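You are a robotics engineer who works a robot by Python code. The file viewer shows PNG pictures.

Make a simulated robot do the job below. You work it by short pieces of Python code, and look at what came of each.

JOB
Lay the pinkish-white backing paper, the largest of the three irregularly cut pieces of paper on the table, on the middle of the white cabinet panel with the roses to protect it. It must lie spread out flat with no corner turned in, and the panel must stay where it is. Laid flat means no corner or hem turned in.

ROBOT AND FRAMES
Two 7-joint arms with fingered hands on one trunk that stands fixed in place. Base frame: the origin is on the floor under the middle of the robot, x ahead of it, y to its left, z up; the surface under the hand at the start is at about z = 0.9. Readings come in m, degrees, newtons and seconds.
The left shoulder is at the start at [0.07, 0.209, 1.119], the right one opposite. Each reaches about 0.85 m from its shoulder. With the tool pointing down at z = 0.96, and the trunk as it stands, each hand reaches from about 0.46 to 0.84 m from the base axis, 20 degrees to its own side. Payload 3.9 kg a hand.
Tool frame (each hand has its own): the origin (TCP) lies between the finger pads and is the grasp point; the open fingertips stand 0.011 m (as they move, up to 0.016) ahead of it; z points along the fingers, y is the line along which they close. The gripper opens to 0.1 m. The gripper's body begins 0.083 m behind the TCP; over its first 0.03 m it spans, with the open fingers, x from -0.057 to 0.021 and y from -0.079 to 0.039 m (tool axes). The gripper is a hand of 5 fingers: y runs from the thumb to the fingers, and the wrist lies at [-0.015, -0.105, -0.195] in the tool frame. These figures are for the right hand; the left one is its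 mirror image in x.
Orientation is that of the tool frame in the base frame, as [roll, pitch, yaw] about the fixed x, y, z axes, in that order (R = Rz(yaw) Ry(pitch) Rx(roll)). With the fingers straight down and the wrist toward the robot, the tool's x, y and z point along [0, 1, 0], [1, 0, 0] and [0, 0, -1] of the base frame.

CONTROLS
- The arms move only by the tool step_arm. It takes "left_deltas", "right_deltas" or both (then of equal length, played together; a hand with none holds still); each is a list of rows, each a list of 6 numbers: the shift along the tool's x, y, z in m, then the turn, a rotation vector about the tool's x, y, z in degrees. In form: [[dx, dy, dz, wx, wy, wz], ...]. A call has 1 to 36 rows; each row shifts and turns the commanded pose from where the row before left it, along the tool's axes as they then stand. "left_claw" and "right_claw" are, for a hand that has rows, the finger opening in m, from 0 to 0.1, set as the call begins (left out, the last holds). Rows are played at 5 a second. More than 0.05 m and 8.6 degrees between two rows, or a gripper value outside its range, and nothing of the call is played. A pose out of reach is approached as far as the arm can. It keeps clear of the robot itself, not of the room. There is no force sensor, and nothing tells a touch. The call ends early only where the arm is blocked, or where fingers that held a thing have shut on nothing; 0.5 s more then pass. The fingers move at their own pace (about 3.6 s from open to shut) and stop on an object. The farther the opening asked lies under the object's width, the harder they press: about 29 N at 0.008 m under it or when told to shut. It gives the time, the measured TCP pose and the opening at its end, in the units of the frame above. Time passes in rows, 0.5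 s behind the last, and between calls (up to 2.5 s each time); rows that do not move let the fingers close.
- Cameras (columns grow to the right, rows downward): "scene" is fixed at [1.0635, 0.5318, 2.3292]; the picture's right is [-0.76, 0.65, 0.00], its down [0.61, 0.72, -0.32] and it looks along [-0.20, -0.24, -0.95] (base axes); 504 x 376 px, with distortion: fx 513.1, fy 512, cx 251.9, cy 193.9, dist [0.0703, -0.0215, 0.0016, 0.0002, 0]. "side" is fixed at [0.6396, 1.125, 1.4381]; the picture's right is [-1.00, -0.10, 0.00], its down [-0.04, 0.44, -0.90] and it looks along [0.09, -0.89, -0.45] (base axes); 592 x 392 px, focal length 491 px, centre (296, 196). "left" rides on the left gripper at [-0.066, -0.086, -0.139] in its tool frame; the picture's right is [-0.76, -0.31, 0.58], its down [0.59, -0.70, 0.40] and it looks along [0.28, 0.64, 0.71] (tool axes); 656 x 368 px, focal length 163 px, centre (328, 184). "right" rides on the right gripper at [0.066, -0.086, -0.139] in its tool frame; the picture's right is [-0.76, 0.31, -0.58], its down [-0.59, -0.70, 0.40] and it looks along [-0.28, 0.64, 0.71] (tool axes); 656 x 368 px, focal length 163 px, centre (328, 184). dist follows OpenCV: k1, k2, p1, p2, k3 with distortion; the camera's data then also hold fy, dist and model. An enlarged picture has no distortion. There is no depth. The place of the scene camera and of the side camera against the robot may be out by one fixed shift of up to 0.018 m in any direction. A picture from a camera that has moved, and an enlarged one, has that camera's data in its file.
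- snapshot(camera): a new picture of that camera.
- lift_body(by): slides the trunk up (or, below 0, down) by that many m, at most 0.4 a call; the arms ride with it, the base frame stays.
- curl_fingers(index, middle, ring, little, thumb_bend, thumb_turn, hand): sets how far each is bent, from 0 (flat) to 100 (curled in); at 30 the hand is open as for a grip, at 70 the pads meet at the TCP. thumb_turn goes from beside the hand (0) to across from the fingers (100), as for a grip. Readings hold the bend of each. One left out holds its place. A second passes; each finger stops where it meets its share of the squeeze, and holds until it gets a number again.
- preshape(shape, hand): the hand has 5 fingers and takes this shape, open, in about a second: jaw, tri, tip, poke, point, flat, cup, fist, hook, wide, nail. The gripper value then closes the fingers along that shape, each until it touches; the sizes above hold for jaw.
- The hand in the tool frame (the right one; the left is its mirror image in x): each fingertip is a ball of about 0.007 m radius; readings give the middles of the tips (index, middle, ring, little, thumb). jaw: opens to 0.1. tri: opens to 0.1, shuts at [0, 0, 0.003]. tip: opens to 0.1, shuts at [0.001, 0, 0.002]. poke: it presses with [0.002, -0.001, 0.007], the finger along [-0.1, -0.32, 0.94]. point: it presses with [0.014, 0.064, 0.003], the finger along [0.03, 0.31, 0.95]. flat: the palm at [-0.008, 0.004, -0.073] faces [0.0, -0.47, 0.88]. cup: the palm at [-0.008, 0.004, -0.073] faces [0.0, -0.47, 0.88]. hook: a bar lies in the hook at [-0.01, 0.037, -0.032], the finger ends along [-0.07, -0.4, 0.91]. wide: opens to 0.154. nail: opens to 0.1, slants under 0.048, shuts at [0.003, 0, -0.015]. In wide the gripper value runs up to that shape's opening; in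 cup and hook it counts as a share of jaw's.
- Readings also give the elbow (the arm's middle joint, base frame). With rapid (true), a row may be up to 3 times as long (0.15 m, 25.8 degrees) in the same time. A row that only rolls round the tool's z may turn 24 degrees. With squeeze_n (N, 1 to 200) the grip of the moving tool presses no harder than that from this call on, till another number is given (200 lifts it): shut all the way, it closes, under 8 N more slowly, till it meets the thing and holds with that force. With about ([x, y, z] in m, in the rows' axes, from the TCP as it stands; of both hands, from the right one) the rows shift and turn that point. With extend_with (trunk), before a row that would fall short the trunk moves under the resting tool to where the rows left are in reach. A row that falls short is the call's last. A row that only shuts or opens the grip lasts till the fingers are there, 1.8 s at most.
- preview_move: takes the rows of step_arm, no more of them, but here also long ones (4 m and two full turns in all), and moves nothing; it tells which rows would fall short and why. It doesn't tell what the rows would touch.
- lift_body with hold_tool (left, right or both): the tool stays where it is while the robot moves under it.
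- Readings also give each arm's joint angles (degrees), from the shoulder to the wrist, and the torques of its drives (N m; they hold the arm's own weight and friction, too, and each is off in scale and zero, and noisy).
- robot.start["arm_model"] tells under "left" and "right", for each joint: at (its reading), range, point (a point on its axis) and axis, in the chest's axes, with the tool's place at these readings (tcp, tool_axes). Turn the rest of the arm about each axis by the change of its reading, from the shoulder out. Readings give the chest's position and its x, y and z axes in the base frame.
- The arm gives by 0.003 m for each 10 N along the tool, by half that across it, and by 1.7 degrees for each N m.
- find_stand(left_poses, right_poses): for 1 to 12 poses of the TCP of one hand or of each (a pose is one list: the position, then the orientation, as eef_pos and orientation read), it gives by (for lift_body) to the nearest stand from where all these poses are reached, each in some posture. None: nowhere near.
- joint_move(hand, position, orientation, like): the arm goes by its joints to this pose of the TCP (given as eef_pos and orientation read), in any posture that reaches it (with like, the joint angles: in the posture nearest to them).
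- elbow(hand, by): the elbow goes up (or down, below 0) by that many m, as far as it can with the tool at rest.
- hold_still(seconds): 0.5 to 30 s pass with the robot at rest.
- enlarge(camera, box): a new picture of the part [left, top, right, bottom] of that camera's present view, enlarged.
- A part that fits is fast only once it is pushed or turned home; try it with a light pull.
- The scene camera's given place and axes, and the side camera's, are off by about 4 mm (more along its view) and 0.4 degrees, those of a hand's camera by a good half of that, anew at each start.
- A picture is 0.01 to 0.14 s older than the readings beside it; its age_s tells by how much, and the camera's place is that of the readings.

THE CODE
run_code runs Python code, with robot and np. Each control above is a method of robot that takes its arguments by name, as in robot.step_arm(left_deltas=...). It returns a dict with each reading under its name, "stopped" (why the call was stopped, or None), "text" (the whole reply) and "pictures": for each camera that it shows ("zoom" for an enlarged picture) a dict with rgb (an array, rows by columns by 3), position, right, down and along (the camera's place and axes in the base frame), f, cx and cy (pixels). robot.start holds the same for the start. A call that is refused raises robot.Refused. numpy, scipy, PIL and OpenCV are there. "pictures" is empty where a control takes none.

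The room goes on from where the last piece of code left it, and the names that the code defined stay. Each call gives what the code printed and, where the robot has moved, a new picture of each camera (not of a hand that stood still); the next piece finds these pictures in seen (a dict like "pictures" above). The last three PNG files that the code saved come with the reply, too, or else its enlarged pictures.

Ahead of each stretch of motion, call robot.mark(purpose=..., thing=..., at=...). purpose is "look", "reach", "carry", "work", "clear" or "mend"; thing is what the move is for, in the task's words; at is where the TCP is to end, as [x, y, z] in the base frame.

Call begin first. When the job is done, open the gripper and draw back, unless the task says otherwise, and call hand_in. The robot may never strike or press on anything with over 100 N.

Request:
begin()

```text
The code runs in /workdir/runs/start0.
t: 0.0
left_eef_pos: [0.396, 0.3049, 1.1998]
left_orientation: [180.0, 0.1, 110.0]
left_opening: 0.0996
left_shape: jaw
left_bend: [30.0, 30.0, 30.0, 30.0, 30.0, 98.0]
left_fingertips: [[-0.0064, 0.0555, 0.0], [0.0108, 0.0571, 0.004], [0.0284, 0.0577, 0.0003], [0.043, 0.0542, -0.0207], [-0.0002, -0.0579, 0.0026]]
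left_joint angles: [126.1, 78.7, 106.0, 121.1, -31.1, -146.6, 115.9]
left_joint torques: [7.14, -4.97, 6.09, -2.83, -0.57, -0.33, -0.03]
left_elbow: [0.1336, 0.4867, 1.1754]
right_eef_pos: [0.4318, 0.0001, 1.1721]
right_orientation: [179.9, 0.0, 109.8]
right_opening: 0.0998
right_shape: jaw
right_bend: [30.0, 30.0, 30.0, 30.0, 30.0, 98.0]
right_fingertips: [[0.0058, 0.055, 0.0004], [-0.0108, 0.0571, 0.004], [-0.0285, 0.0574, -0.0001], [-0.0433, 0.0531, -0.0206], [0.0002, -0.058, 0.003]]
right_joint angles: [136.4, 38.5, 86.0, 112.7, 74.5, 93.3, -150.5]
right_joint torques: [11.38, 0.48, 7.68, -4.96, -0.71, -0.4, 0.11]
right_elbow: [0.2384, -0.3627, 1.2957]
trunk travel left (down, up): [-0.761, 0.079]
chest position: [-0.0002, -0.0006, 1.118]
chest axes: [[1.0, 0.0, 0.0], [0.0, 1.0, 0.0], [0.0, 0.0, 1.0]]
at 0 s; pictures: scene, right, left, side
```

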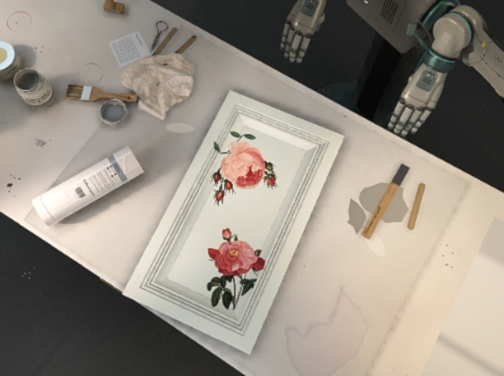

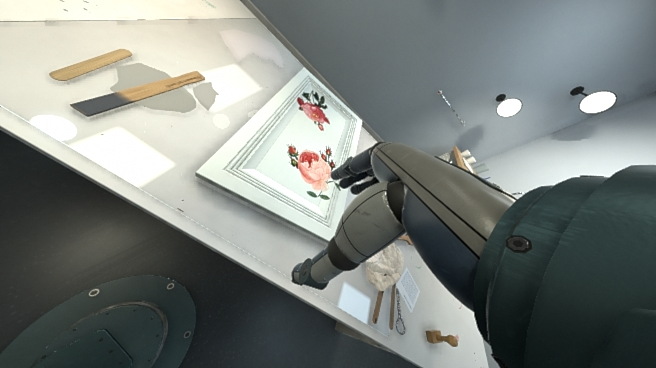

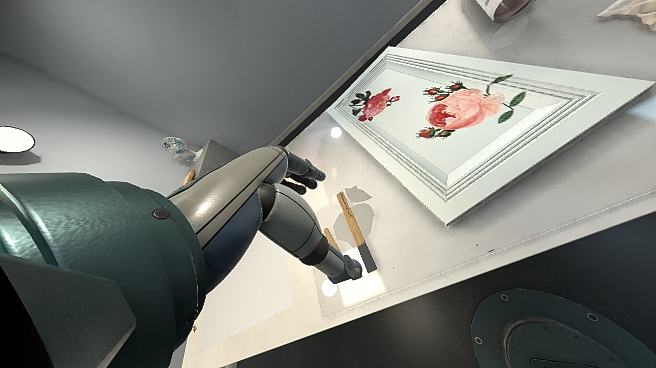

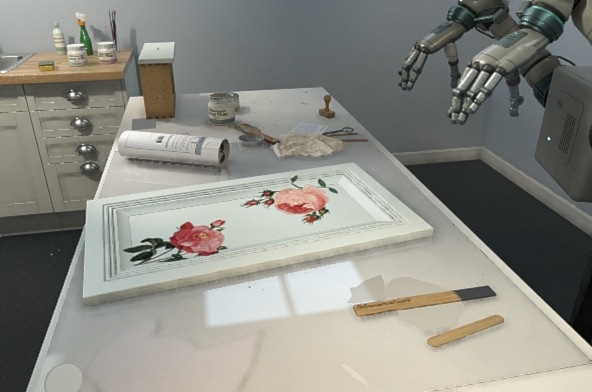

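```python
from PIL import Image
print(robot.start.keys())
for k,v in robot.start['pictures'].items():
    print(k,{a:(b if a!='rgb' else b.shape) for a,b in v.items()})
print(robot.start['arm_model'])
z1=robot.enlarge(camera='scene',box=[260,266,400,376])
z2=robot.enlarge(camera='side',box=[40,262,300,392])
z3=robot.enlarge(camera='scene',box=[110,70,450,370])
for z in (z1,z2,z3):
    print({a:(b if a!='rgb' else b.shape) for a,b in z['pictures']['zoom'].items()})
```

```text
dict_keys(['stopped', 'text', 't', 'left_eef_pos', 'left_orientation', 'left_opening', 'left_shape', 'left_bend', 'left_fingertips', 'left_joint angles', 'left_joint torques', 'left_elbow', 'right_eef_pos', 'right_orientation', 'right_opening', 'right_shape', 'right_bend', 'right_fingertips', 'right_joint angles', 'right_joint torques', 'right_elbow', 'trunk travel left (down, up)', 'chest position', 'chest axes', 'pictures', 'arm_model'])
scene {'position': array([1.0635, 0.5318, 2.3292]), 'right': array([-0.7633,  0.646 ,  0.    ]), 'down': array([ 0.6131,  0.7244, -0.3152]), 'along': array([-0.2036, -0.2406, -0.949 ]), 'f': 513.1, 'cx': 251.9, 'cy': 193.9, 'fy': 512.0, 'dist': array([ 0.0703, -0.0215,  0.0016,  0.0002,  0.    ]), 'model': 'radial', 'age_s': 0.04, 'rgb': (376, 504, 3)}
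right {'position': array([0.3285, 0.0332, 1.3094]), 'right': array([ 0.5458, -0.6079,  0.5767]), 'down': array([-0.4607, -0.7927, -0.3993]), 'along': array([ 0.6999, -0.0477, -0.7127]), 'f': 163.3, 'cx': 328.0, 'cy': 184.0, 'age_s': 0.05, 'rgb': (368, 656, 3)}
left {'position': array([0.337 , 0.2136, 1.3393]), 'right': array([-0.0318, -0.8175, -0.5751]), 'down': array([-0.8619,  0.3137, -0.3984]), 'along': array([ 0.506 ,  0.4829, -0.7146]), 'f': 163.3, 'cx': 328.0, 'cy': 184.0, 'age_s': 0.026, 'rgb': (368, 656, 3)}
side {'position': array([0.6396, 1.125 , 1.4381]), 'right': array([-0.9952, -0.0979,  0.    ]), 'down': array([-0.0436,  0.4437, -0.8951]), 'along': array([ 0.0876, -0.8908, -0.4458]), 'f': 491.1, 'cx': 296.0, 'cy': 196.0, 'age_s': 0.032, 'rgb': (392, 592, 3)}
{'left': {'at': [126.07, 78.74, 106.01, 121.11, -31.14, -146.61, 115.86], 'range': [[-66.0, 170.0], [-23.0, 147.0], [-147.0, 147.0], [2.0, 144.0], [-164.0, 164.0], [-164.0, 164.0], [-172.0, 172.0]], 'point': [[0.07, 0.1395, 0.0], [0.07, 0.2087, 0.0], [0.0836, 0.2935, 0.0099], [0.1333, 0.4857, 0.0562], [0.193, 0.4358, 0.1365], [0.2919, 0.2829, 0.2755], [0.323, 0.2941, 0.2315]], 'axis': [[0.0, -1.0, 0.0], [-0.5888, 0.0, 0.8082], [-0.1579, -0.9807, -0.115], [0.7847, -0.0539, -0.6176], [-0.4317, 0.6675, -0.6067], [-0.9967, 0.0412, -0.0699], [-0.5662, -0.2032, 0.7988]], 'slides': [False, False, False, False, False, False, False], 'tcp': [0.396, 0.3042, 0.0805], 'tool_axes': [[-0.34, 0.9404, -0.0017], [0.9404, 0.34, -0.0003], [0.0003, -0.0017, -1.0]]}, 'right': {'at': [136.39, 38.53, 86.01, 112.69, 74.54, 93.3, -150.54], 'range': [[-66.0, 170.0], [-23.0, 147.0], [-147.0, 147.0], [2.0, 144.0], [-164.0, 164.0], [-164.0, 164.0], [-172.0, 172.0]], 'point': [[0.07, -0.1395, 0.0], [0.07, -0.2087, 0.0], [0.1166, -0.2626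, 0.049], [0.2397, -0.3651, 0.1751], [0.2851, -0.2697, 0.2117], [0.3387, -0.0497, 0.2466], [0.3698, -0.0384, 0.2026]], 'axis': [[0.0, -1.0, 0.0], [0.7241, 0.0, -0.6897], [0.5396, -0.6229, 0.5665], [-0.6924, 0.0545, 0.7194], [0.2337, 0.9603, 0.1523], [-0.2929, 0.6961, -0.6555], [0.5658, 0.2045, -0.7988]], 'slides': [False, False, False, False, False, False, False], 'tcp': [0.4325, 0.0002, 0.0516], 'tool_axes': [[-0.3395, 0.9406, 0.0003], [0.9406, 0.3395, -0.0002], [-0.0003, 0.0002, -1.0]]}}
{'position': array([1.0635, 0.5318, 2.3292]), 'right': array([-0.7633,  0.646 ,  0.    ]), 'down': array([ 0.6131,  0.7244, -0.3152]), 'along': array([-0.2036, -0.2406, -0.949 ]), 'f': 1771.2, 'cx': -15.6, 'cy': -247.2, 'age_s': 0.04, 'rgb': (376, 504, 3)}
{'position': array([0.6396, 1.125 , 1.4381]), 'right': array([-0.9952, -0.0979,  0.    ]), 'down': array([-0.0436,  0.4437, -0.8951]), 'along': array([ 0.0876, -0.8908, -0.4458]), 'f': 1118.2, 'cx': 582.9, 'cy': -54.3, 'age_s': 0.032, 'rgb': (392, 592, 3)}
{'position': array([1.0635, 0.5318, 2.3292]), 'right': array([-0.7633,  0.646 ,  0.    ]), 'down': array([ 0.6131,  0.7244, -0.3152]), 'along': array([-0.2036, -0.2406, -0.949 ]), 'f': 646.8, 'cx': 217.2, 'cy': 156.0, 'age_s': 0.04, 'rgb': (376, 504, 3)}
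at 0 s; pictures: 002_zoom.png, 003_zoom.png, 004_zoom.png
```

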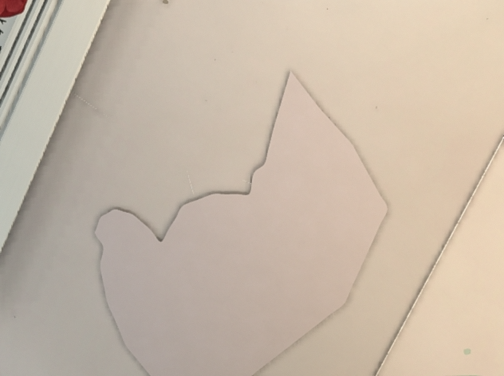

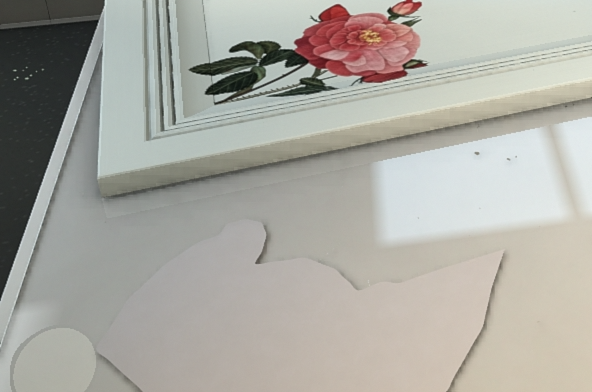

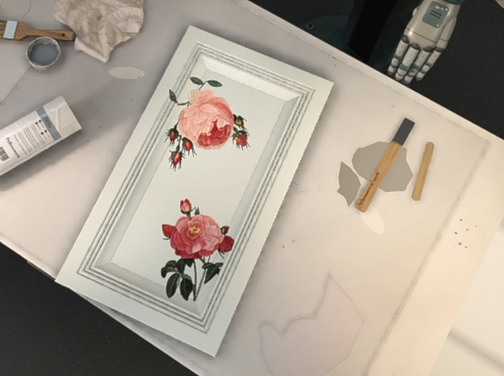

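```python
import cv2
from scipy.spatial.transform import Rotation as Rot
def ray(p,u,v):
    if 'dist' in p and p['dist'] is not None:
        K=np.array([[p['f'],0,p['cx']],[0,p.get('fy',p['f']),p['cy']],[0,0,1]])
        x,y=cv2.undistortPoints(np.array([[[u,v]]],float),K,np.array(p['dist']))[0,0]
    else:
        x=(u-p['cx'])/p['f'];y=(v-p['cy'])/p['f']
    d=np.array(p['along'])+x*np.array(p['right'])+y*np.array(p['down'])
    return np.array(p['position']),d/np.linalg.norm(d)
def onz(p,u,v,z):
    o,d=ray(p,u,v);return o+d*(z-o[2])/d[2]
def proj(p,X):
    X=np.array(X,float)-np.array(p['position'])
    c=np.stack([X@np.array(p['right']),X@np.array(p['down']),X@np.array(p['along'])],-1)
    if 'dist' in p and p['dist'] is not None:
        K=np.array([[p['f'],0,p['cx']],[0,p.get('fy',p['f']),p['cy']],[0,0,1]])
        return cv2.projectPoints(c.reshape(-1,3),np.zeros(3),np.zeros(3),K,np.array(p['dist']))[0].reshape(c.shape[:-1]+(2,))
    return np.stack([p['cx']+p['f']*c[...,0]/c[...,2],p['cy']+p['f']*c[...,1]/c[...,2]],-1)
def tri(obs):
    A=np.zeros((3,3));b=np.zeros(3)
    rs=[ray(*o) for o in obs]
    for o,d in rs:
        M=np.eye(3)-np.outer(d,d);A+=M;b+=M@o
    X=np.linalg.solve(A,b)
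    return X,[round(float(np.linalg.norm(np.cross(X-o,d))),4) for o,d in rs]
def Z(cam,box,name=None,scale=2):
    z=robot.enlarge(camera=cam,box=box)['pictures']['zoom']
    if name:
        im=Image.fromarray(z['rgb']);im.resize((im.width*scale,im.height*scale),Image.LANCZOS).save(name)
    return z
np.set_printoptions(precision=4,suppress=True)
P0=robot.start['pictures']
a=z1['pictures']['zoom'];b=z2['pictures']['zoom'];c=z3['pictures']['zoom']
print('tip',tri([(a,290,70),(b,503,249)]))
print('notch',tri([(a,161,241),(b,257,264)]))
print('notch2',tri([(a,249,194),(b,358,290)]))
print('panel corners')
for s,d in [((250,353),(83,297)),((345,136),(433,227)),((231,90),(355,163)),((123,293),(87,201))]:
    print(tri([(P0['scene'],*s),(P0['side'],*d)]))
for uv in [(290,70),(355,147),(388,209),(347,302),(255,374),(148,374),(120,340),(102,280),(95,233),(115,209),(161,241),(183,204),(220,193),(249,194),(253,172),(265,162)]:
    print(uv,onz(a,*uv,0.9))
for uv in [(503,249),(484,325),(447,391),(138,391),(98,350),(150,281),(190,247),(240,220),(257,264),(55,365),(0,320),(100,20)]:
    print(uv,onz(b,*uv,0.9))
zs=Z('side',[0,290,153,392],'a.png')
zs2=Z('side',[40,140,460,392],'b.png')
zr=Z('right',[150,0,330,110],'c.png')
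```

```text
tip (array([0.7489, 0.5342, 0.9076]), [0.0044, 0.0044])
notch (array([0.914 , 0.5655, 0.9071]), [0.0029, 0.0029])
notch2 (array([0.8384, 0.5835, 0.9082]), [0.0033, 0.0033])
panel corners
(array([1.0509, 0.5077, 0.9264]), [0.0039, 0.0039])
(array([0.4386, 0.2173, 0.928 ]), [0.0049, 0.0049])
(array([ 0.5967, -0.1238,  0.9234]), [0.0043, 0.0043])
(array([1.2126, 0.1688, 0.9246]), [0.0044, 0.0044])
(290, 70) [0.743  0.5326 0.9   ]
(355, 147) [0.7454 0.61   0.9   ]
(388, 209) [0.7588 0.6611 0.9   ]
(347, 302) [0.8317 0.6905 0.9   ]
(255, 374) [0.9216 0.6831 0.9   ]
(148, 374) [0.9838 0.6304 0.9   ]
(120, 340) [0.9838 0.5983 0.9   ]
(102, 280) [0.9651 0.5563 0.9   ]
(95, 233) [0.946  0.5265 0.9   ]
(115, 209) [0.922  0.5229 0.9   ]
(161, 241) [0.9107 0.5642 0.9   ]
(183, 204) [0.8788 0.5545 0.9   ]
(220, 193) [0.851  0.5671 0.9   ]
(249, 194) [0.8341 0.5824 0.9   ]
(253, 172) [0.8202 0.572  0.9   ]
(265, 162) [0.8077 0.5725 0.9   ]
(503, 249) [0.7544 0.5284 0.9   ]
(484, 325) [0.7551 0.5997 0.9   ]
(447, 391) [0.7678 0.654  0.9   ]
(138, 391) [0.9523 0.6722 0.9   ]
(98, 350) [0.9916 0.6439 0.9   ]
(150, 281) [0.986  0.5826 0.9   ]
(190, 247) [0.9729 0.5478 0.9   ]
(240, 220) [0.9486 0.5169 0.9   ]
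(257, 264) [0.9201 0.5597 0.9   ]
(55, 365) [1.0122 0.658  0.9   ]
(0, 320) [1.0668 0.626  0.9   ]
(100, 20) [1.1875 0.2528 0.9   ]
at 0 s; pictures: a.png, b.png, c.png
```

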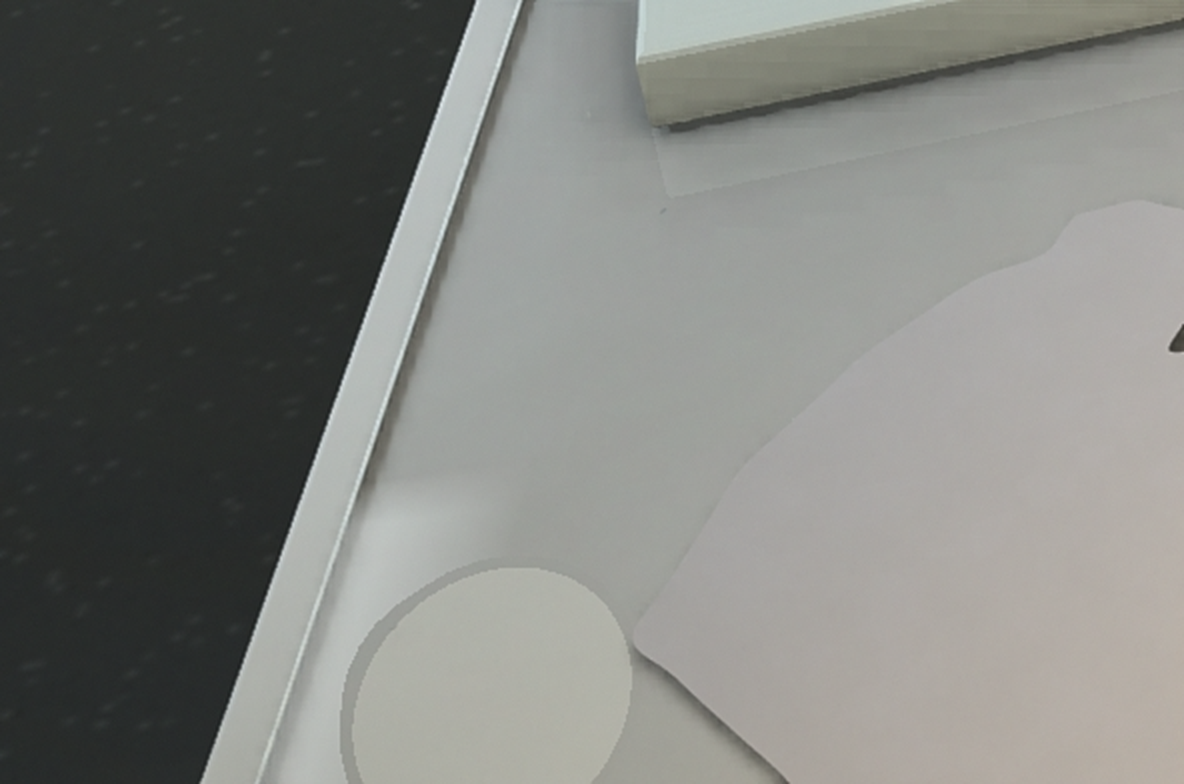

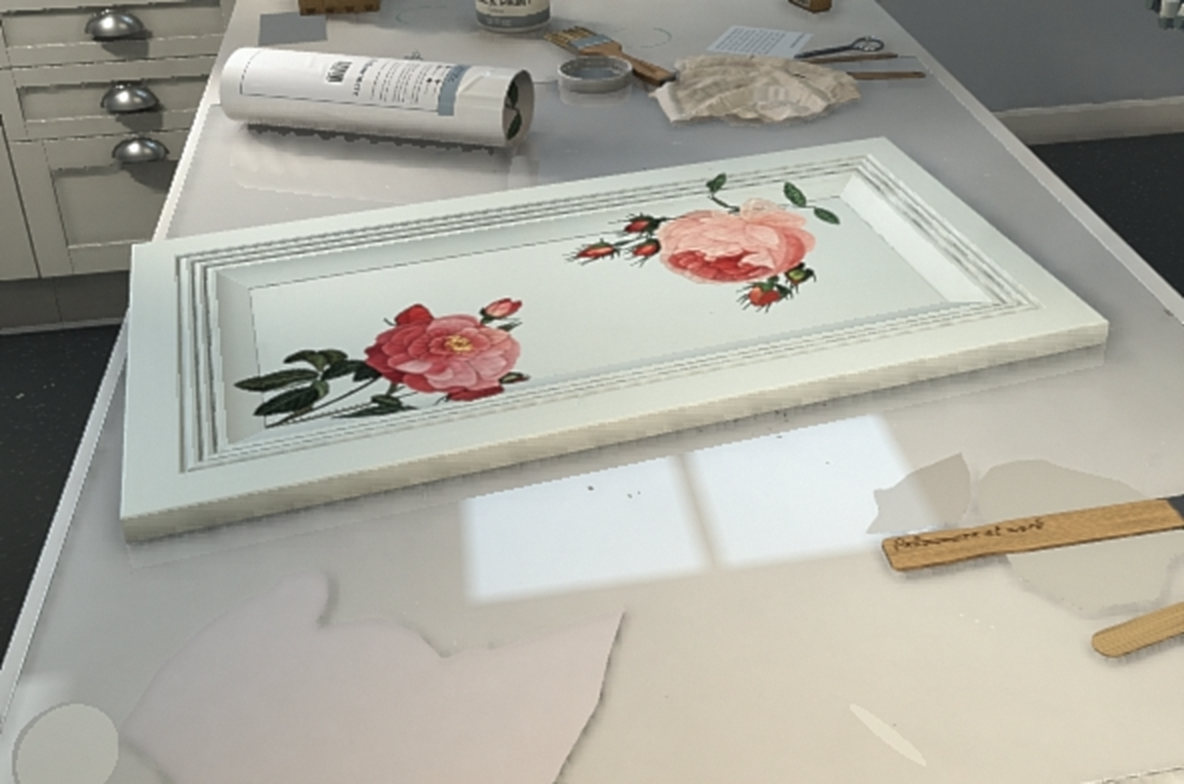

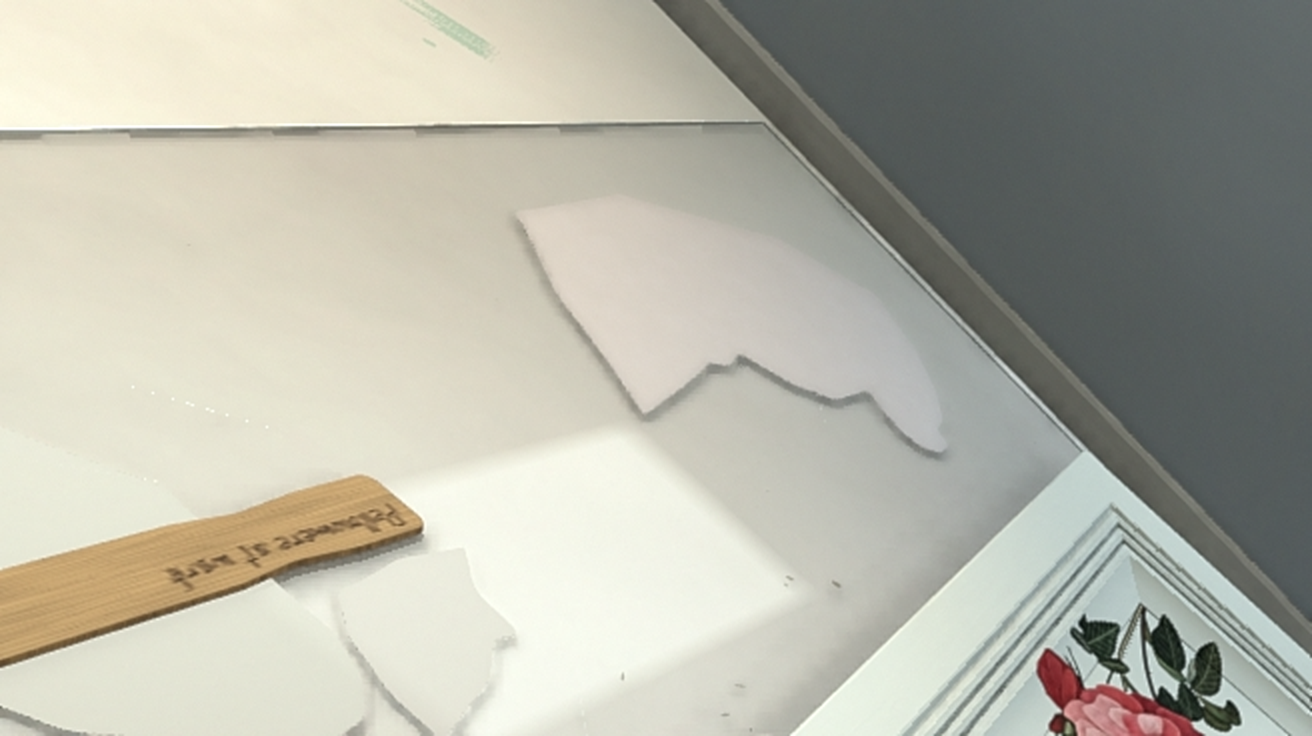

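```python
def ortho(p,z,x0=0.2,x1=1.25,y0=-0.2,y1=0.9,res=0.001):
    xs=np.arange(x1,x0,-res);ys=np.arange(y1,y0,-res)
    X,Y=np.meshgrid(xs,ys,indexing='ij')
    Pn=np.stack([X,Y,np.full_like(X,z)],-1)
    uv=proj(p,Pn).astype(np.float32)
    im=cv2.remap(p['rgb'],uv[...,0],uv[...,1],cv2.INTER_CUBIC)
    dep=(Pn-np.array(p['position']))@np.array(p['along'])
    im[dep<=0]=0
    im=np.ascontiguousarray(im)
    st=0.1 if x1-x0>0.5 else 0.05
    for x in np.arange(np.ceil(x0/st)*st,x1,st):
        r=int(round((x1-x)/res));cv2.putText(im,'%.2f'%x,(2,r-2),0,0.4,(255,0,0),1)
        for y in np.arange(np.ceil(y0/st)*st,y1,st):
            c_=int(round((y1-y)/res));cv2.drawMarker(im,(c_,r),(0,0,255),cv2.MARKER_CROSS,7,1)
            cv2.putText(im,'%.2f'%y,(c_-14,12),0,0.4,(255,0,0),1)
    return im
Image.fromarray(ortho(P0['scene'],0.903)).save('a.png')
Image.fromarray(ortho(P0['right'],0.903)).save('b.png')
zl=Z('left',[290,90,400,200],'c.png')
print('tip',tri([(a,290,70),(b,503,249),(zr,645/2,413/2)]), onz(zr,645/2,413/2,0.903))
print('c',tri([(a,388,209),(zr,516/2,213/2)]), onz(zr,516/2,213/2,0.903))
def Rtool(theta,pitch=0,roll=0):
    # theta: heading of tool y; pitch: fingers lean toward +y tool; roll: about tool y (positive: fingers lean toward tool +x)
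    t=np.radians(theta)
    y=np.array([np.cos(t),np.sin(t),0]);z=np.array([0,0,-1.]);x=np.cross(y,z)
    R=np.stack([x,y,z],1)
    return R@Rot.from_euler('x',-pitch,degrees=True).as_matrix()@Rot.from_euler('y',roll,degrees=True).as_matrix()
def rpy(R): return list(Rot.from_matrix(R).as_euler('xyz',degrees=True))
sh=np.array([0.07,0.209])
dirv=np.array([np.cos(np.radians(28)),np.sin(np.radians(28))])
for th,pi,ro in [(28,0,0),(28,10,0),(28,20,0),(28,35,0),(28,50,0),(0,0,20),(-15,0,35),(80,0,-15),(60,0,-15)]:
    out=[]
    for r in (0.72,0.75,0.78,0.81,0.84):
        p=sh+dirv*r
        f=robot.find_stand(left_poses=[[p[0],p[1],0.912]+rpy(Rtool(th,pi,ro))])
        out.append(f.get('by',f['text']))
    print(th,pi,ro,out)
print(f)
```

```text
tip (array([0.7486, 0.5305, 0.9005]), [0.0058, 0.0056, 0.0032]) [0.7432 0.5225 0.903 ]
c (array([0.7611, 0.6589, 0.8977]), [0.0036, 0.0036]) [0.7572 0.6474 0.903 ]
28 0 0 [None, None, None, None, None]
28 10 0 [0.0, None, None, None, None]
28 20 0 [0.0, 0.0, None, None, None]
28 35 0 [-0.1, -0.1, -0.1, None, None]
28 50 0 [-0.1, -0.1, -0.1, -0.2, None]
0 0 20 [None, None, None, None, None]
-15 0 35 [0.0, None, None, None, None]
80 0 -15 [None, None, None, None, None]
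60 0 -15 [None, None, None, None, None]
{'stopped': None, 'text': 'by: None', 'by': None, 'pictures': {}}
at 0 s; pictures: scene, side, a.png, b.png, c.png
```

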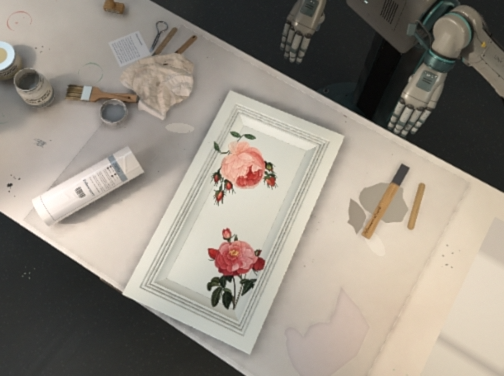

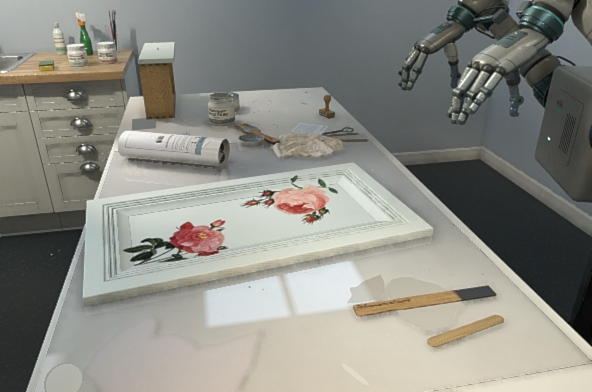

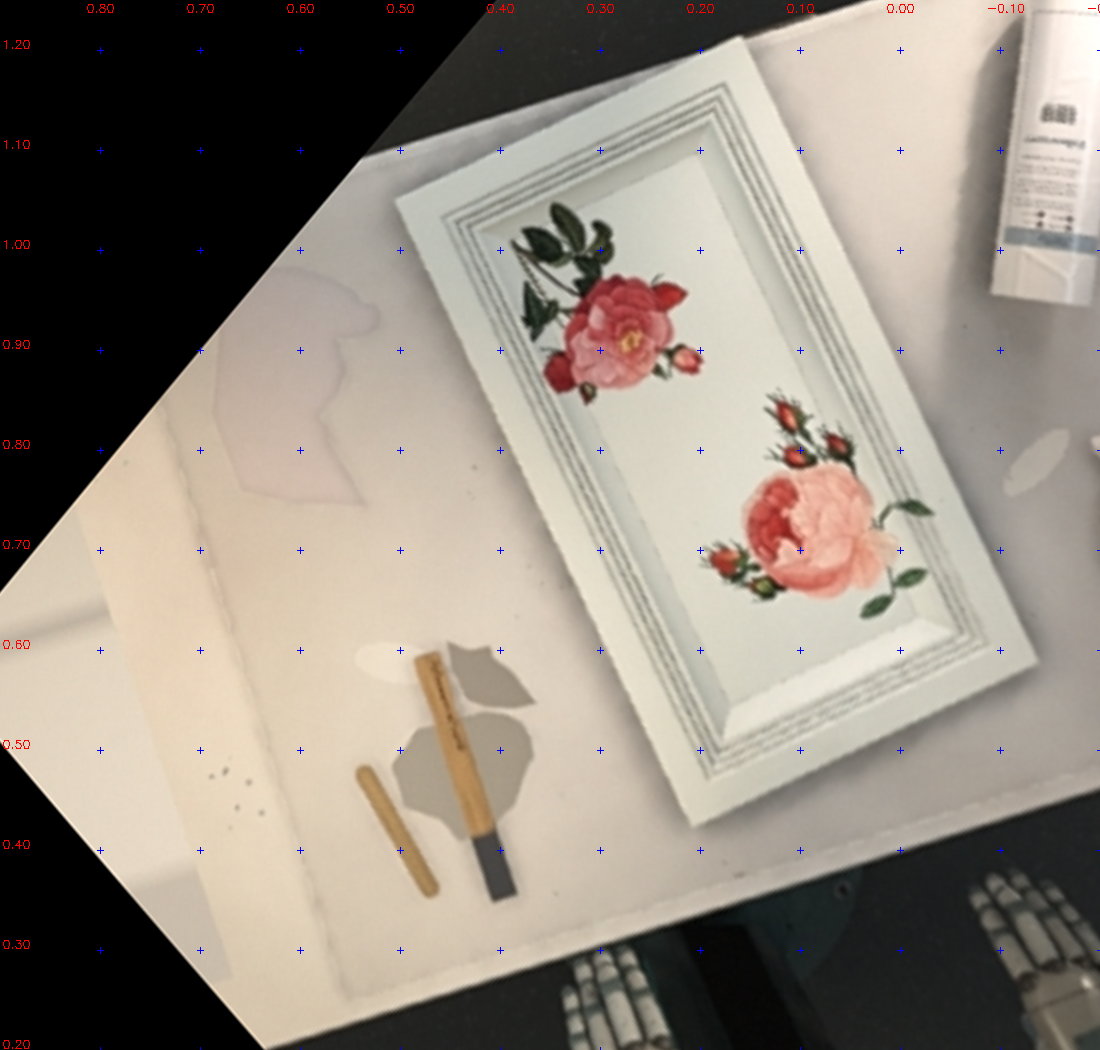

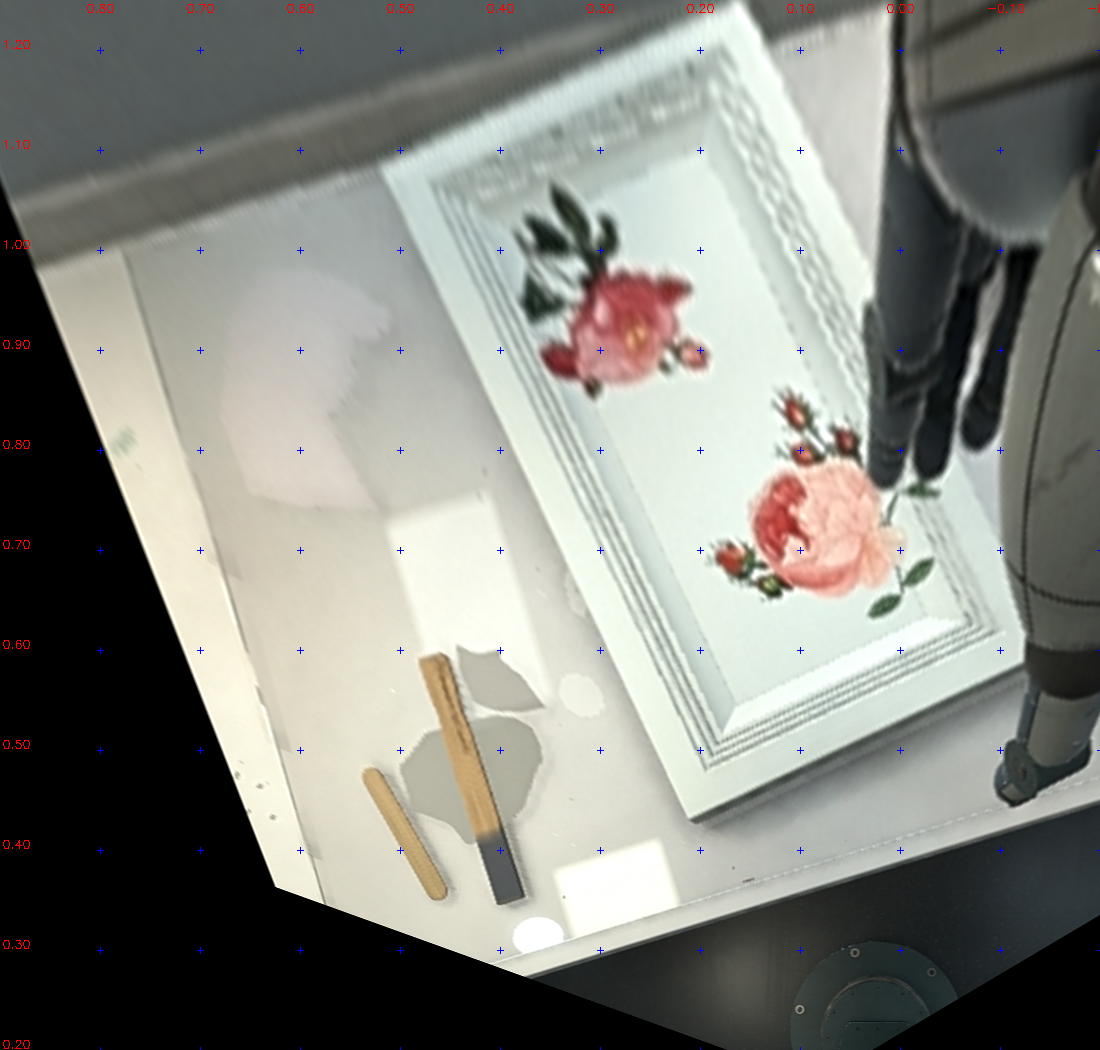

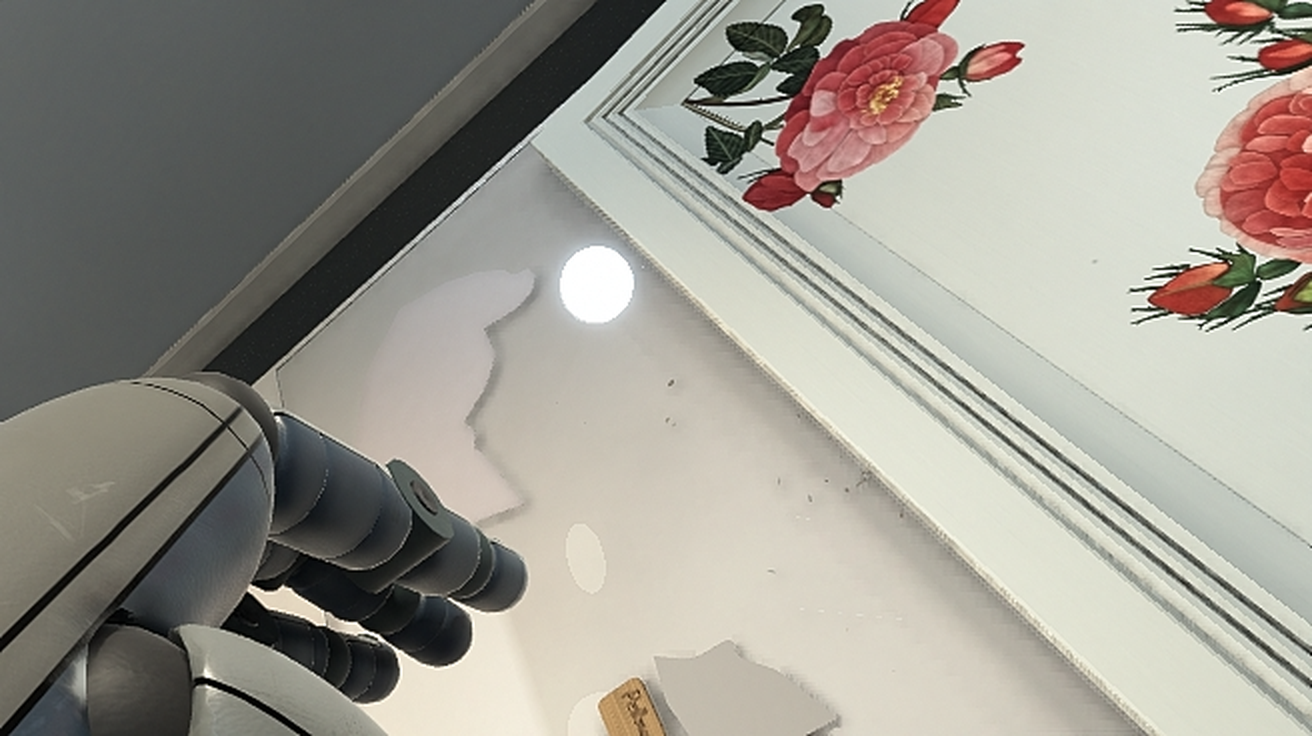

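```python
from scipy.spatial.transform import Slerp
from scipy.interpolate import PchipInterpolator
def pose_of(r): return np.array(r['left_eef_pos'],float),Rot.from_euler('xyz',r['left_orientation'],degrees=True).as_matrix()
def rows_from(poses,start):
    p,R=start;rows=[]
    for q,S in poses:
        rows.append([float(v) for v in list(R.T@(np.array(q)-p))+list(Rot.from_matrix(R.T@S).as_rotvec(degrees=True))])
        p,R=np.array(q,float),S
    return rows
def path(start,wps,n,ease=True):
    ps=np.array([start[0]]+[w[0] for w in wps],float);Rs=Rot.from_matrix([start[1]]+[w[1] for w in wps])
    d=np.linalg.norm(np.diff(ps,axis=0),axis=1)+0.15*np.array([(Rs[i].inv()*Rs[i+1]).magnitude() for i in range(len(wps))])+1e-6
    s=np.r_[0,np.cumsum(d)];s/=s[-1]
    u=np.arange(1,n+1)/n
    if ease: u=0.35*u+0.65*(3*u**2-2*u**3)
    u=np.clip(u,0,1)
    P=PchipInterpolator(s,ps)(u);Q=Slerp(s,Rs)(u).as_matrix()
    return list(zip(P,Q))
def show(r):
    for k in ('stopped','t','left_eef_pos','left_orientation','left_opening','left_bend','left_fingertips','left_joint angles','left_joint torques','left_elbow','chest position'):
        print(k,r.get(k))
    p,R=pose_of(r);print('tips base\n',p+np.array(r['left_fingertips'])@R.T)
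AM=robot.start['arm_model']['left']
def fk(q):
    T=np.eye(4);pts=[];axs=[]
    for i in range(7):
        pt=np.array(AM['point'][i]);ax=np.array(AM['axis'][i]);ax/=np.linalg.norm(ax)
        pts.append(T[:3,:3]@pt+T[:3,3]);axs.append(T[:3,:3]@ax)
        Rm=Rot.from_rotvec(ax*np.radians(q[i]-AM['at'][i])).as_matrix()
        M=np.eye(4);M[:3,:3]=Rm;M[:3,3]=pt-Rm@pt;T=T@M
    return T[:3,:3]@np.array(AM['tcp'])+T[:3,3],np.array(pts),np.array(axs)
cur=pose_of(robot.start)
for pi in (5,10,15):
  for tip in ([0.785,0.595,0.91],[0.80,0.60,0.91]):
    R=Rtool(24,pi);p=np.array(tip)-R@np.array([0.011,0.102,-0.022])
    pv=robot.preview_move(left_deltas=rows_from(path(cur,[(p+[0,0,0.04],R),(p,R)],20),cur))
    print(pi,tip,p,pv['text'])
for th,p in [(20,[0.66,0.58,0.912]),(20,[0.68,0.58,0.912]),(10,[0.67,0.58,0.912]),(30,[0.68,0.58,0.912]),(30,[0.69,0.58,0.912]),(30,[0.75,0.17,0.93]),(20,[0.77,0.17,0.93])]:
    R=Rtool(th);p=np.array(p)
    pv=robot.preview_move(left_deltas=rows_from(path(cur,[(p+[0,0,0.04],R),(p,R)],20),cur))
    print(th,p,pv['text'])
```

```text
5 [0.785, 0.595, 0.91] [0.6984 0.5444 0.8792] every row is in reach
left fingertips at the last pose, as now bent (base frame): [[0.751, 0.56, 0.884], [0.747, 0.576, 0.88], [0.74, 0.592, 0.884], [0.729, 0.603, 0.904], [0.646, 0.52, 0.871]]
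5 [0.8, 0.6, 0.91] [0.7134 0.5494 0.8792] every row is in reach
left fingertips at the last pose, as now bent (base frame): [[0.766, 0.565, 0.884], [0.762, 0.581, 0.88], [0.755, 0.597, 0.884], [0.744, 0.609, 0.904], [0.661, 0.525, 0.871]]
10 [0.785, 0.595, 0.91] [0.7012 0.5456 0.8706] every row is in reach
left fingertips at the last pose, as now bent (base frame): [[0.754, 0.561, 0.88], [0.749, 0.577, 0.876], [0.743, 0.593, 0.88], [0.73, 0.604, 0.9], [0.65, 0.521, 0.857]]
10 [0.8, 0.6, 0.91] [0.7162 0.5506 0.8706] every row is in reach
left fingertips at the last pose, as now bent (base frame): [[0.769, 0.566, 0.88], [0.764, 0.582, 0.876], [0.757, 0.598, 0.88], [0.744, 0.609, 0.9], [0.665, 0.526, 0.857]]
15 [0.785, 0.595, 0.91] [0.7047 0.5472 0.8624] every row is in reach
left fingertips at the last pose, as now bent (base frame): [[0.756, 0.562, 0.876], [0.752, 0.579, 0.873], [0.745, 0.594, 0.877], [0.731, 0.604, 0.896], [0.655, 0.523, 0.844]]
15 [0.8, 0.6, 0.91] [0.7197 0.5522 0.8624] every row is in reach
left fingertips at the last pose, as now bent (base frame): [[0.771, 0.567, 0.876], [0.767, 0.584, 0.873], [0.76, 0.599, 0.877], [0.745, 0.609, 0.896], [0.67, 0.528, 0.844]]
20 [0.66  0.58  0.912] every row is in reach
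left fingertips at the last pose, as now bent (base frame): [[0.714, 0.592, 0.912], [0.71, 0.609, 0.908], [0.706, 0.625, 0.912], [0.697, 0.638, 0.933], [0.606, 0.559, 0.909]]
20 [0.68  0.58  0.912] every row is in reach
left fingertips at the last pose, as now bent (base frame): [[0.734, 0.592, 0.912], [0.73, 0.609, 0.908], [0.726, 0.625, 0.912], [0.717, 0.638, 0.933], [0.626, 0.559, 0.909]]
10 [0.67  0.58  0.912] every row is in reach
left fingertips at the last pose, as now bent (base frame): [[0.726, 0.582, 0.912], [0.725, 0.599, 0.908], [0.723, 0.616, 0.912], [0.716, 0.63, 0.933], [0.614, 0.569, 0.909]]
30 [0.68  0.58  0.912] every row is in reach
left fingertips at the last pose, as now bent (base frame): [[0.731, 0.601, 0.911], [0.724, 0.617, 0.907], [0.717, 0.632, 0.911], [0.706, 0.643, 0.932], [0.63, 0.55, 0.909]]
30 [0.69  0.58  0.912] every row is in reach
left fingertips at the last pose, as now bent (base frame): [[0.741, 0.601, 0.912], [0.734, 0.616, 0.908], [0.727, 0.632, 0.912], [0.716, 0.643, 0.933], [0.64, 0.55, 0.909]]
30 [0.75 0.17 0.93] every row is in reach
left fingertips at the last pose, as now bent (base frame): [[0.8, 0.191, 0.929], [0.794, 0.207, 0.925], [0.786, 0.222, 0.929], [0.775, 0.233, 0.95], [0.7, 0.14, 0.926]]
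20 [0.77 0.17 0.93] every row is in reach
left fingertips at the last pose, as now bent (base frame): [[0.823, 0.182, 0.93], [0.82, 0.198, 0.926], [0.815, 0.215, 0.93], [0.806, 0.227, 0.951], [0.715, 0.149, 0.927]]
at 0 s; pictures: scene, side
```

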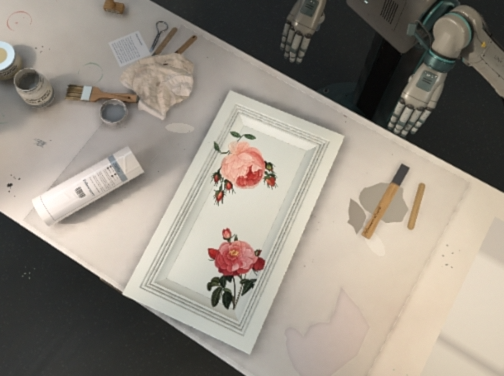

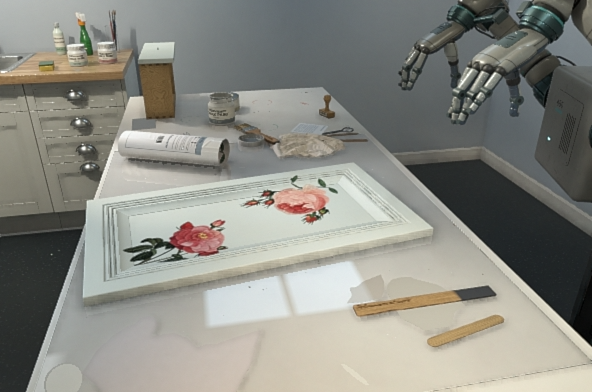

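```python
def ok(p,R):
    pv=robot.preview_move(left_deltas=rows_from(path(cur,[(p+[0,0,0.04],R),(p,R)],20),cur))
    return pv['text'].startswith('every row'),pv
for th,pi,ro in [(20,0,0),(20,8,0),(-5,0,25),(-15,0,40),(-25,0,55),(-15,8,40),(20,30,0),(20,50,0)]:
    lo,hi=0.68,0.88
    for i in range(6):
        m=(lo+hi)/2;p=np.r_[sh+dirv*m,0.912]
        if ok(p,Rtool(th,pi,ro))[0]: lo=m
        else: hi=m
    print(th,pi,ro,round(lo,3))
print(ok(np.r_[sh+dirv*0.76,0.912],Rtool(20))[1]['text'])
```

```text
20 0 0 0.73
20 8 0 0.755
-5 0 25 0.752
-15 0 40 0.78
-25 0 55 0.805
-15 8 40 0.792
20 30 0 0.805
20 50 0 0.68
left hand would fall short: row 13, 14, 15 (row 13: the arm is stretched; short by 0.029 m and 0.0 degrees; no clear posture reaches the last pose from here; it does with the tool turned by [10.0, -28.0, 0.0] degrees about the base axes; with extend_with the robot looks for a place from which the rows are in reach)
left fingertips at the last pose, as now bent (base frame): [[0.795, 0.578, 0.912], [0.791, 0.594, 0.908], [0.787, 0.611, 0.912], [0.778, 0.623, 0.933], [0.687, 0.545, 0.909]]
at 0 s; pictures: scene, side
```

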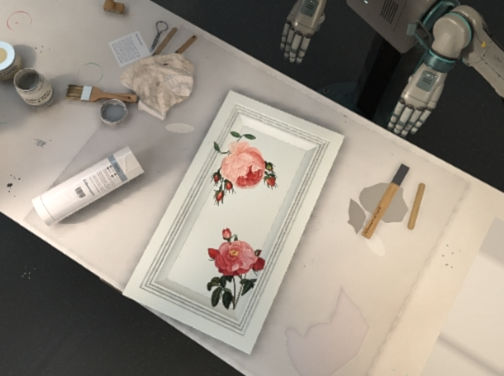

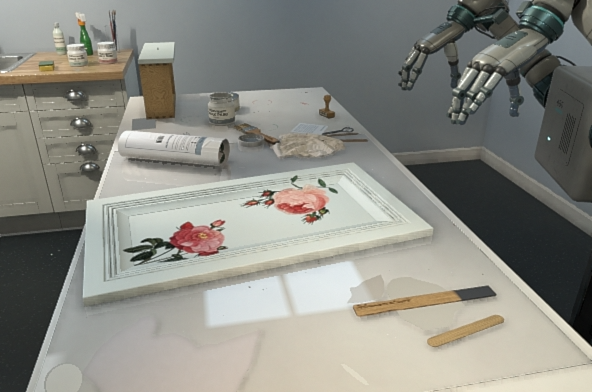

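```python
R1=Rtool(22,5)
robot.mark(purpose='reach',thing='pinkish-white backing paper',at=[0.695,0.552,0.88])
r=robot.preshape(shape='flat',hand='left');show(r)
ft=np.array(r['left_fingertips'])
print('tips rel',ft@R1.T)
```

```text
stopped None
t 0.9
left_eef_pos [0.3961, 0.3048, 1.1999]
left_orientation [180.0, 0.1, 110.0]
left_opening 0.0931
left_bend [1.0, 4.0, 1.0, 1.0, 70.0, 10.0]
left_fingertips [[-0.0109, 0.0907, -0.0254], [0.0109, 0.0969, -0.0171], [0.0317, 0.0918, -0.0236], [0.0541, 0.0707, -0.0356], [-0.0487, 0.0522, -0.0427]]
left_joint angles [126.1, 78.7, 106.0, 121.1, -31.1, -146.6, 115.9]
left_joint torques [7.41, -4.87, 6.23, -2.69, -0.71, -0.33, -0.03]
left_elbow [0.1336, 0.4867, 1.1754]
chest position [-0.0002, -0.0006, 1.118]
tips base
 [[0.485  0.3256 1.2253]
 [0.4834 0.3482 1.217 ]
 [0.4715 0.366  1.2234]
 [0.444  0.3799 1.2354]
 [0.4618 0.277  1.2427]]
tips rel [[ 0.0858  0.0229  0.0332]
 [ 0.084   0.0457  0.0255]
 [ 0.071   0.0629  0.0315]
 [ 0.0422  0.0754  0.0416]
 [ 0.063  -0.0271  0.0471]]
at 1 s; pictures: scene, left, side
```

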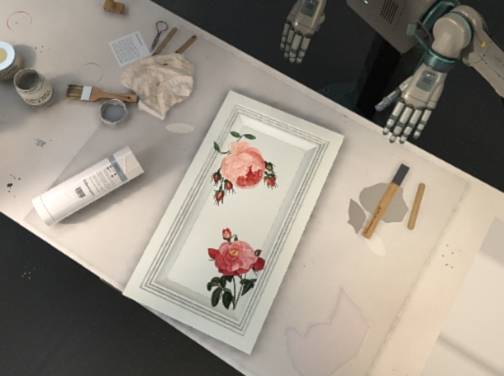

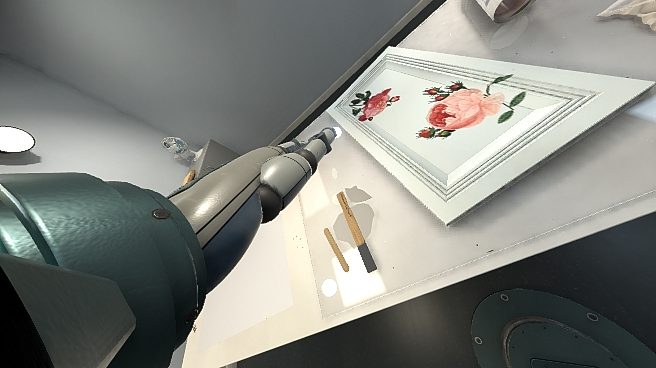

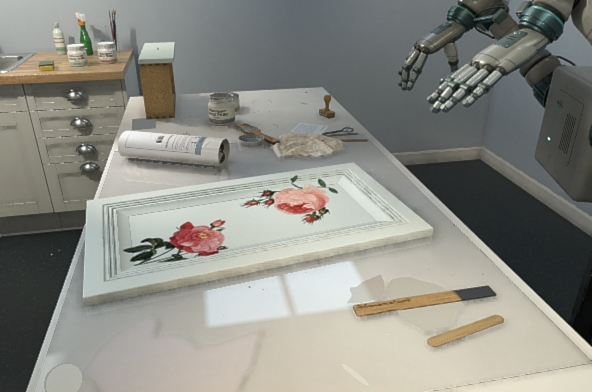

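```python
cur=pose_of(r)
mid=ft[1].copy()
p1=np.array([0.783,0.600,0.932])-R1@mid
ps=path(cur,[(p1+[-0.04,-0.03,0.06],R1),(p1,R1)],16)
rows=rows_from(ps,cur)
print(robot.preview_move(left_deltas=rows)['text'])
r=robot.step_arm(left_deltas=rows);cmd=ps[-1];show(r);print(cmd[0])
```

```text
every row is in reach
left fingertips at the last pose, as now bent (base frame): [[0.785, 0.576, 0.94], [0.783, 0.599, 0.932], [0.77, 0.616, 0.938], [0.742, 0.629, 0.949], [0.762, 0.527, 0.954]]
stopped None
t 4.7
left_eef_pos [0.6987, 0.5546, 0.9054]
left_orientation [175.2, -0.1, 112.1]
left_opening 0.0
left_bend [0.0, 0.0, 0.0, 0.0, 70.0, 0.0]
left_fingertips [[-0.0112, 0.0925, -0.0268], [0.0113, 0.1018, -0.0217], [0.0332, 0.0945, -0.0268], [0.0551, 0.073, -0.0385], [-0.0404, 0.0561, -0.045]]
left_joint angles [85.5, 55.9, 92.7, 45.3, -87.1, -54.4, 30.2]
left_joint torques [15.81, 1.59, 6.84, 0.13, -0.16, 0.64, -0.01]
left_elbow [0.2555, 0.4324, 1.1047]
chest position [-0.0003, -0.0007, 1.1181]
tips base
 [[0.7863 0.578  0.9398]
 [0.7868 0.6025 0.9356]
 [0.7714 0.6199 0.9401]
 [0.7424 0.6317 0.95  ]
 [0.7622 0.5367 0.9549]]
[0.699  0.5543 0.9065]
at 5 s; pictures: scene, left, side
```

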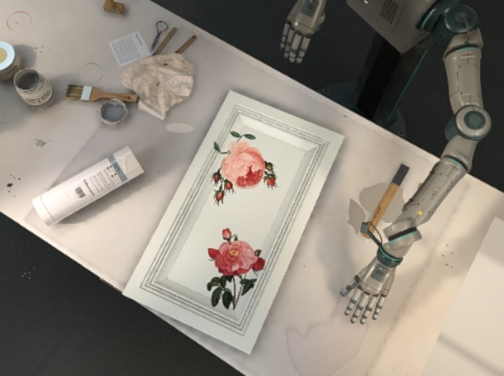

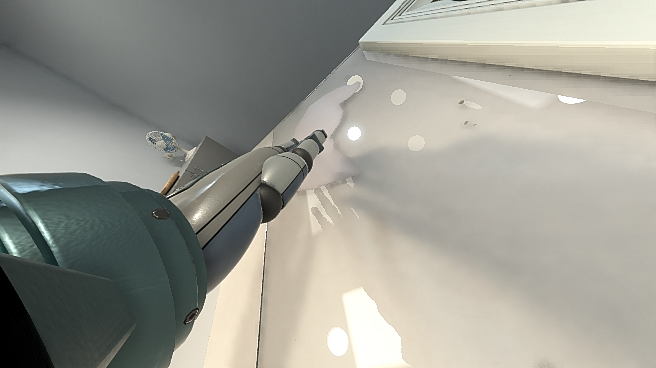

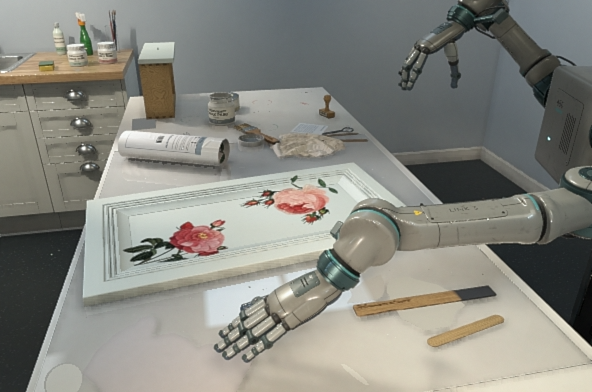

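```python
def tipsb(r):
    p,R=pose_of(r);return p+np.array(r['left_fingertips'])@R.T
def ZM(cam,box,name,pts=None,scale=2,rad=0.007):
    z=robot.enlarge(camera=cam,box=box)['pictures']['zoom']
    im=cv2.resize(z['rgb'],None,fx=scale,fy=scale,interpolation=cv2.INTER_CUBIC)
    if pts is not None:
        for X in pts:
            uv=proj(z,X)*scale;d=(X-z['position'])@z['along']
            cv2.circle(im,(int(uv[0]),int(uv[1])),max(2,int(rad/d*z['f']*scale)),(255,0,0),1)
    Image.fromarray(im).save(name);return z
T=tipsb(r)
h1=ZM('left',[270,110,430,200],'a.png',T)
s1=ZM('side',[180,300,319,392],'b.png',T)
c1=ZM('scene',[315,265,409,335],'c.png',T)
r_hover=r
```

```text
at 5 s; pictures: a.png, b.png, c.png
```

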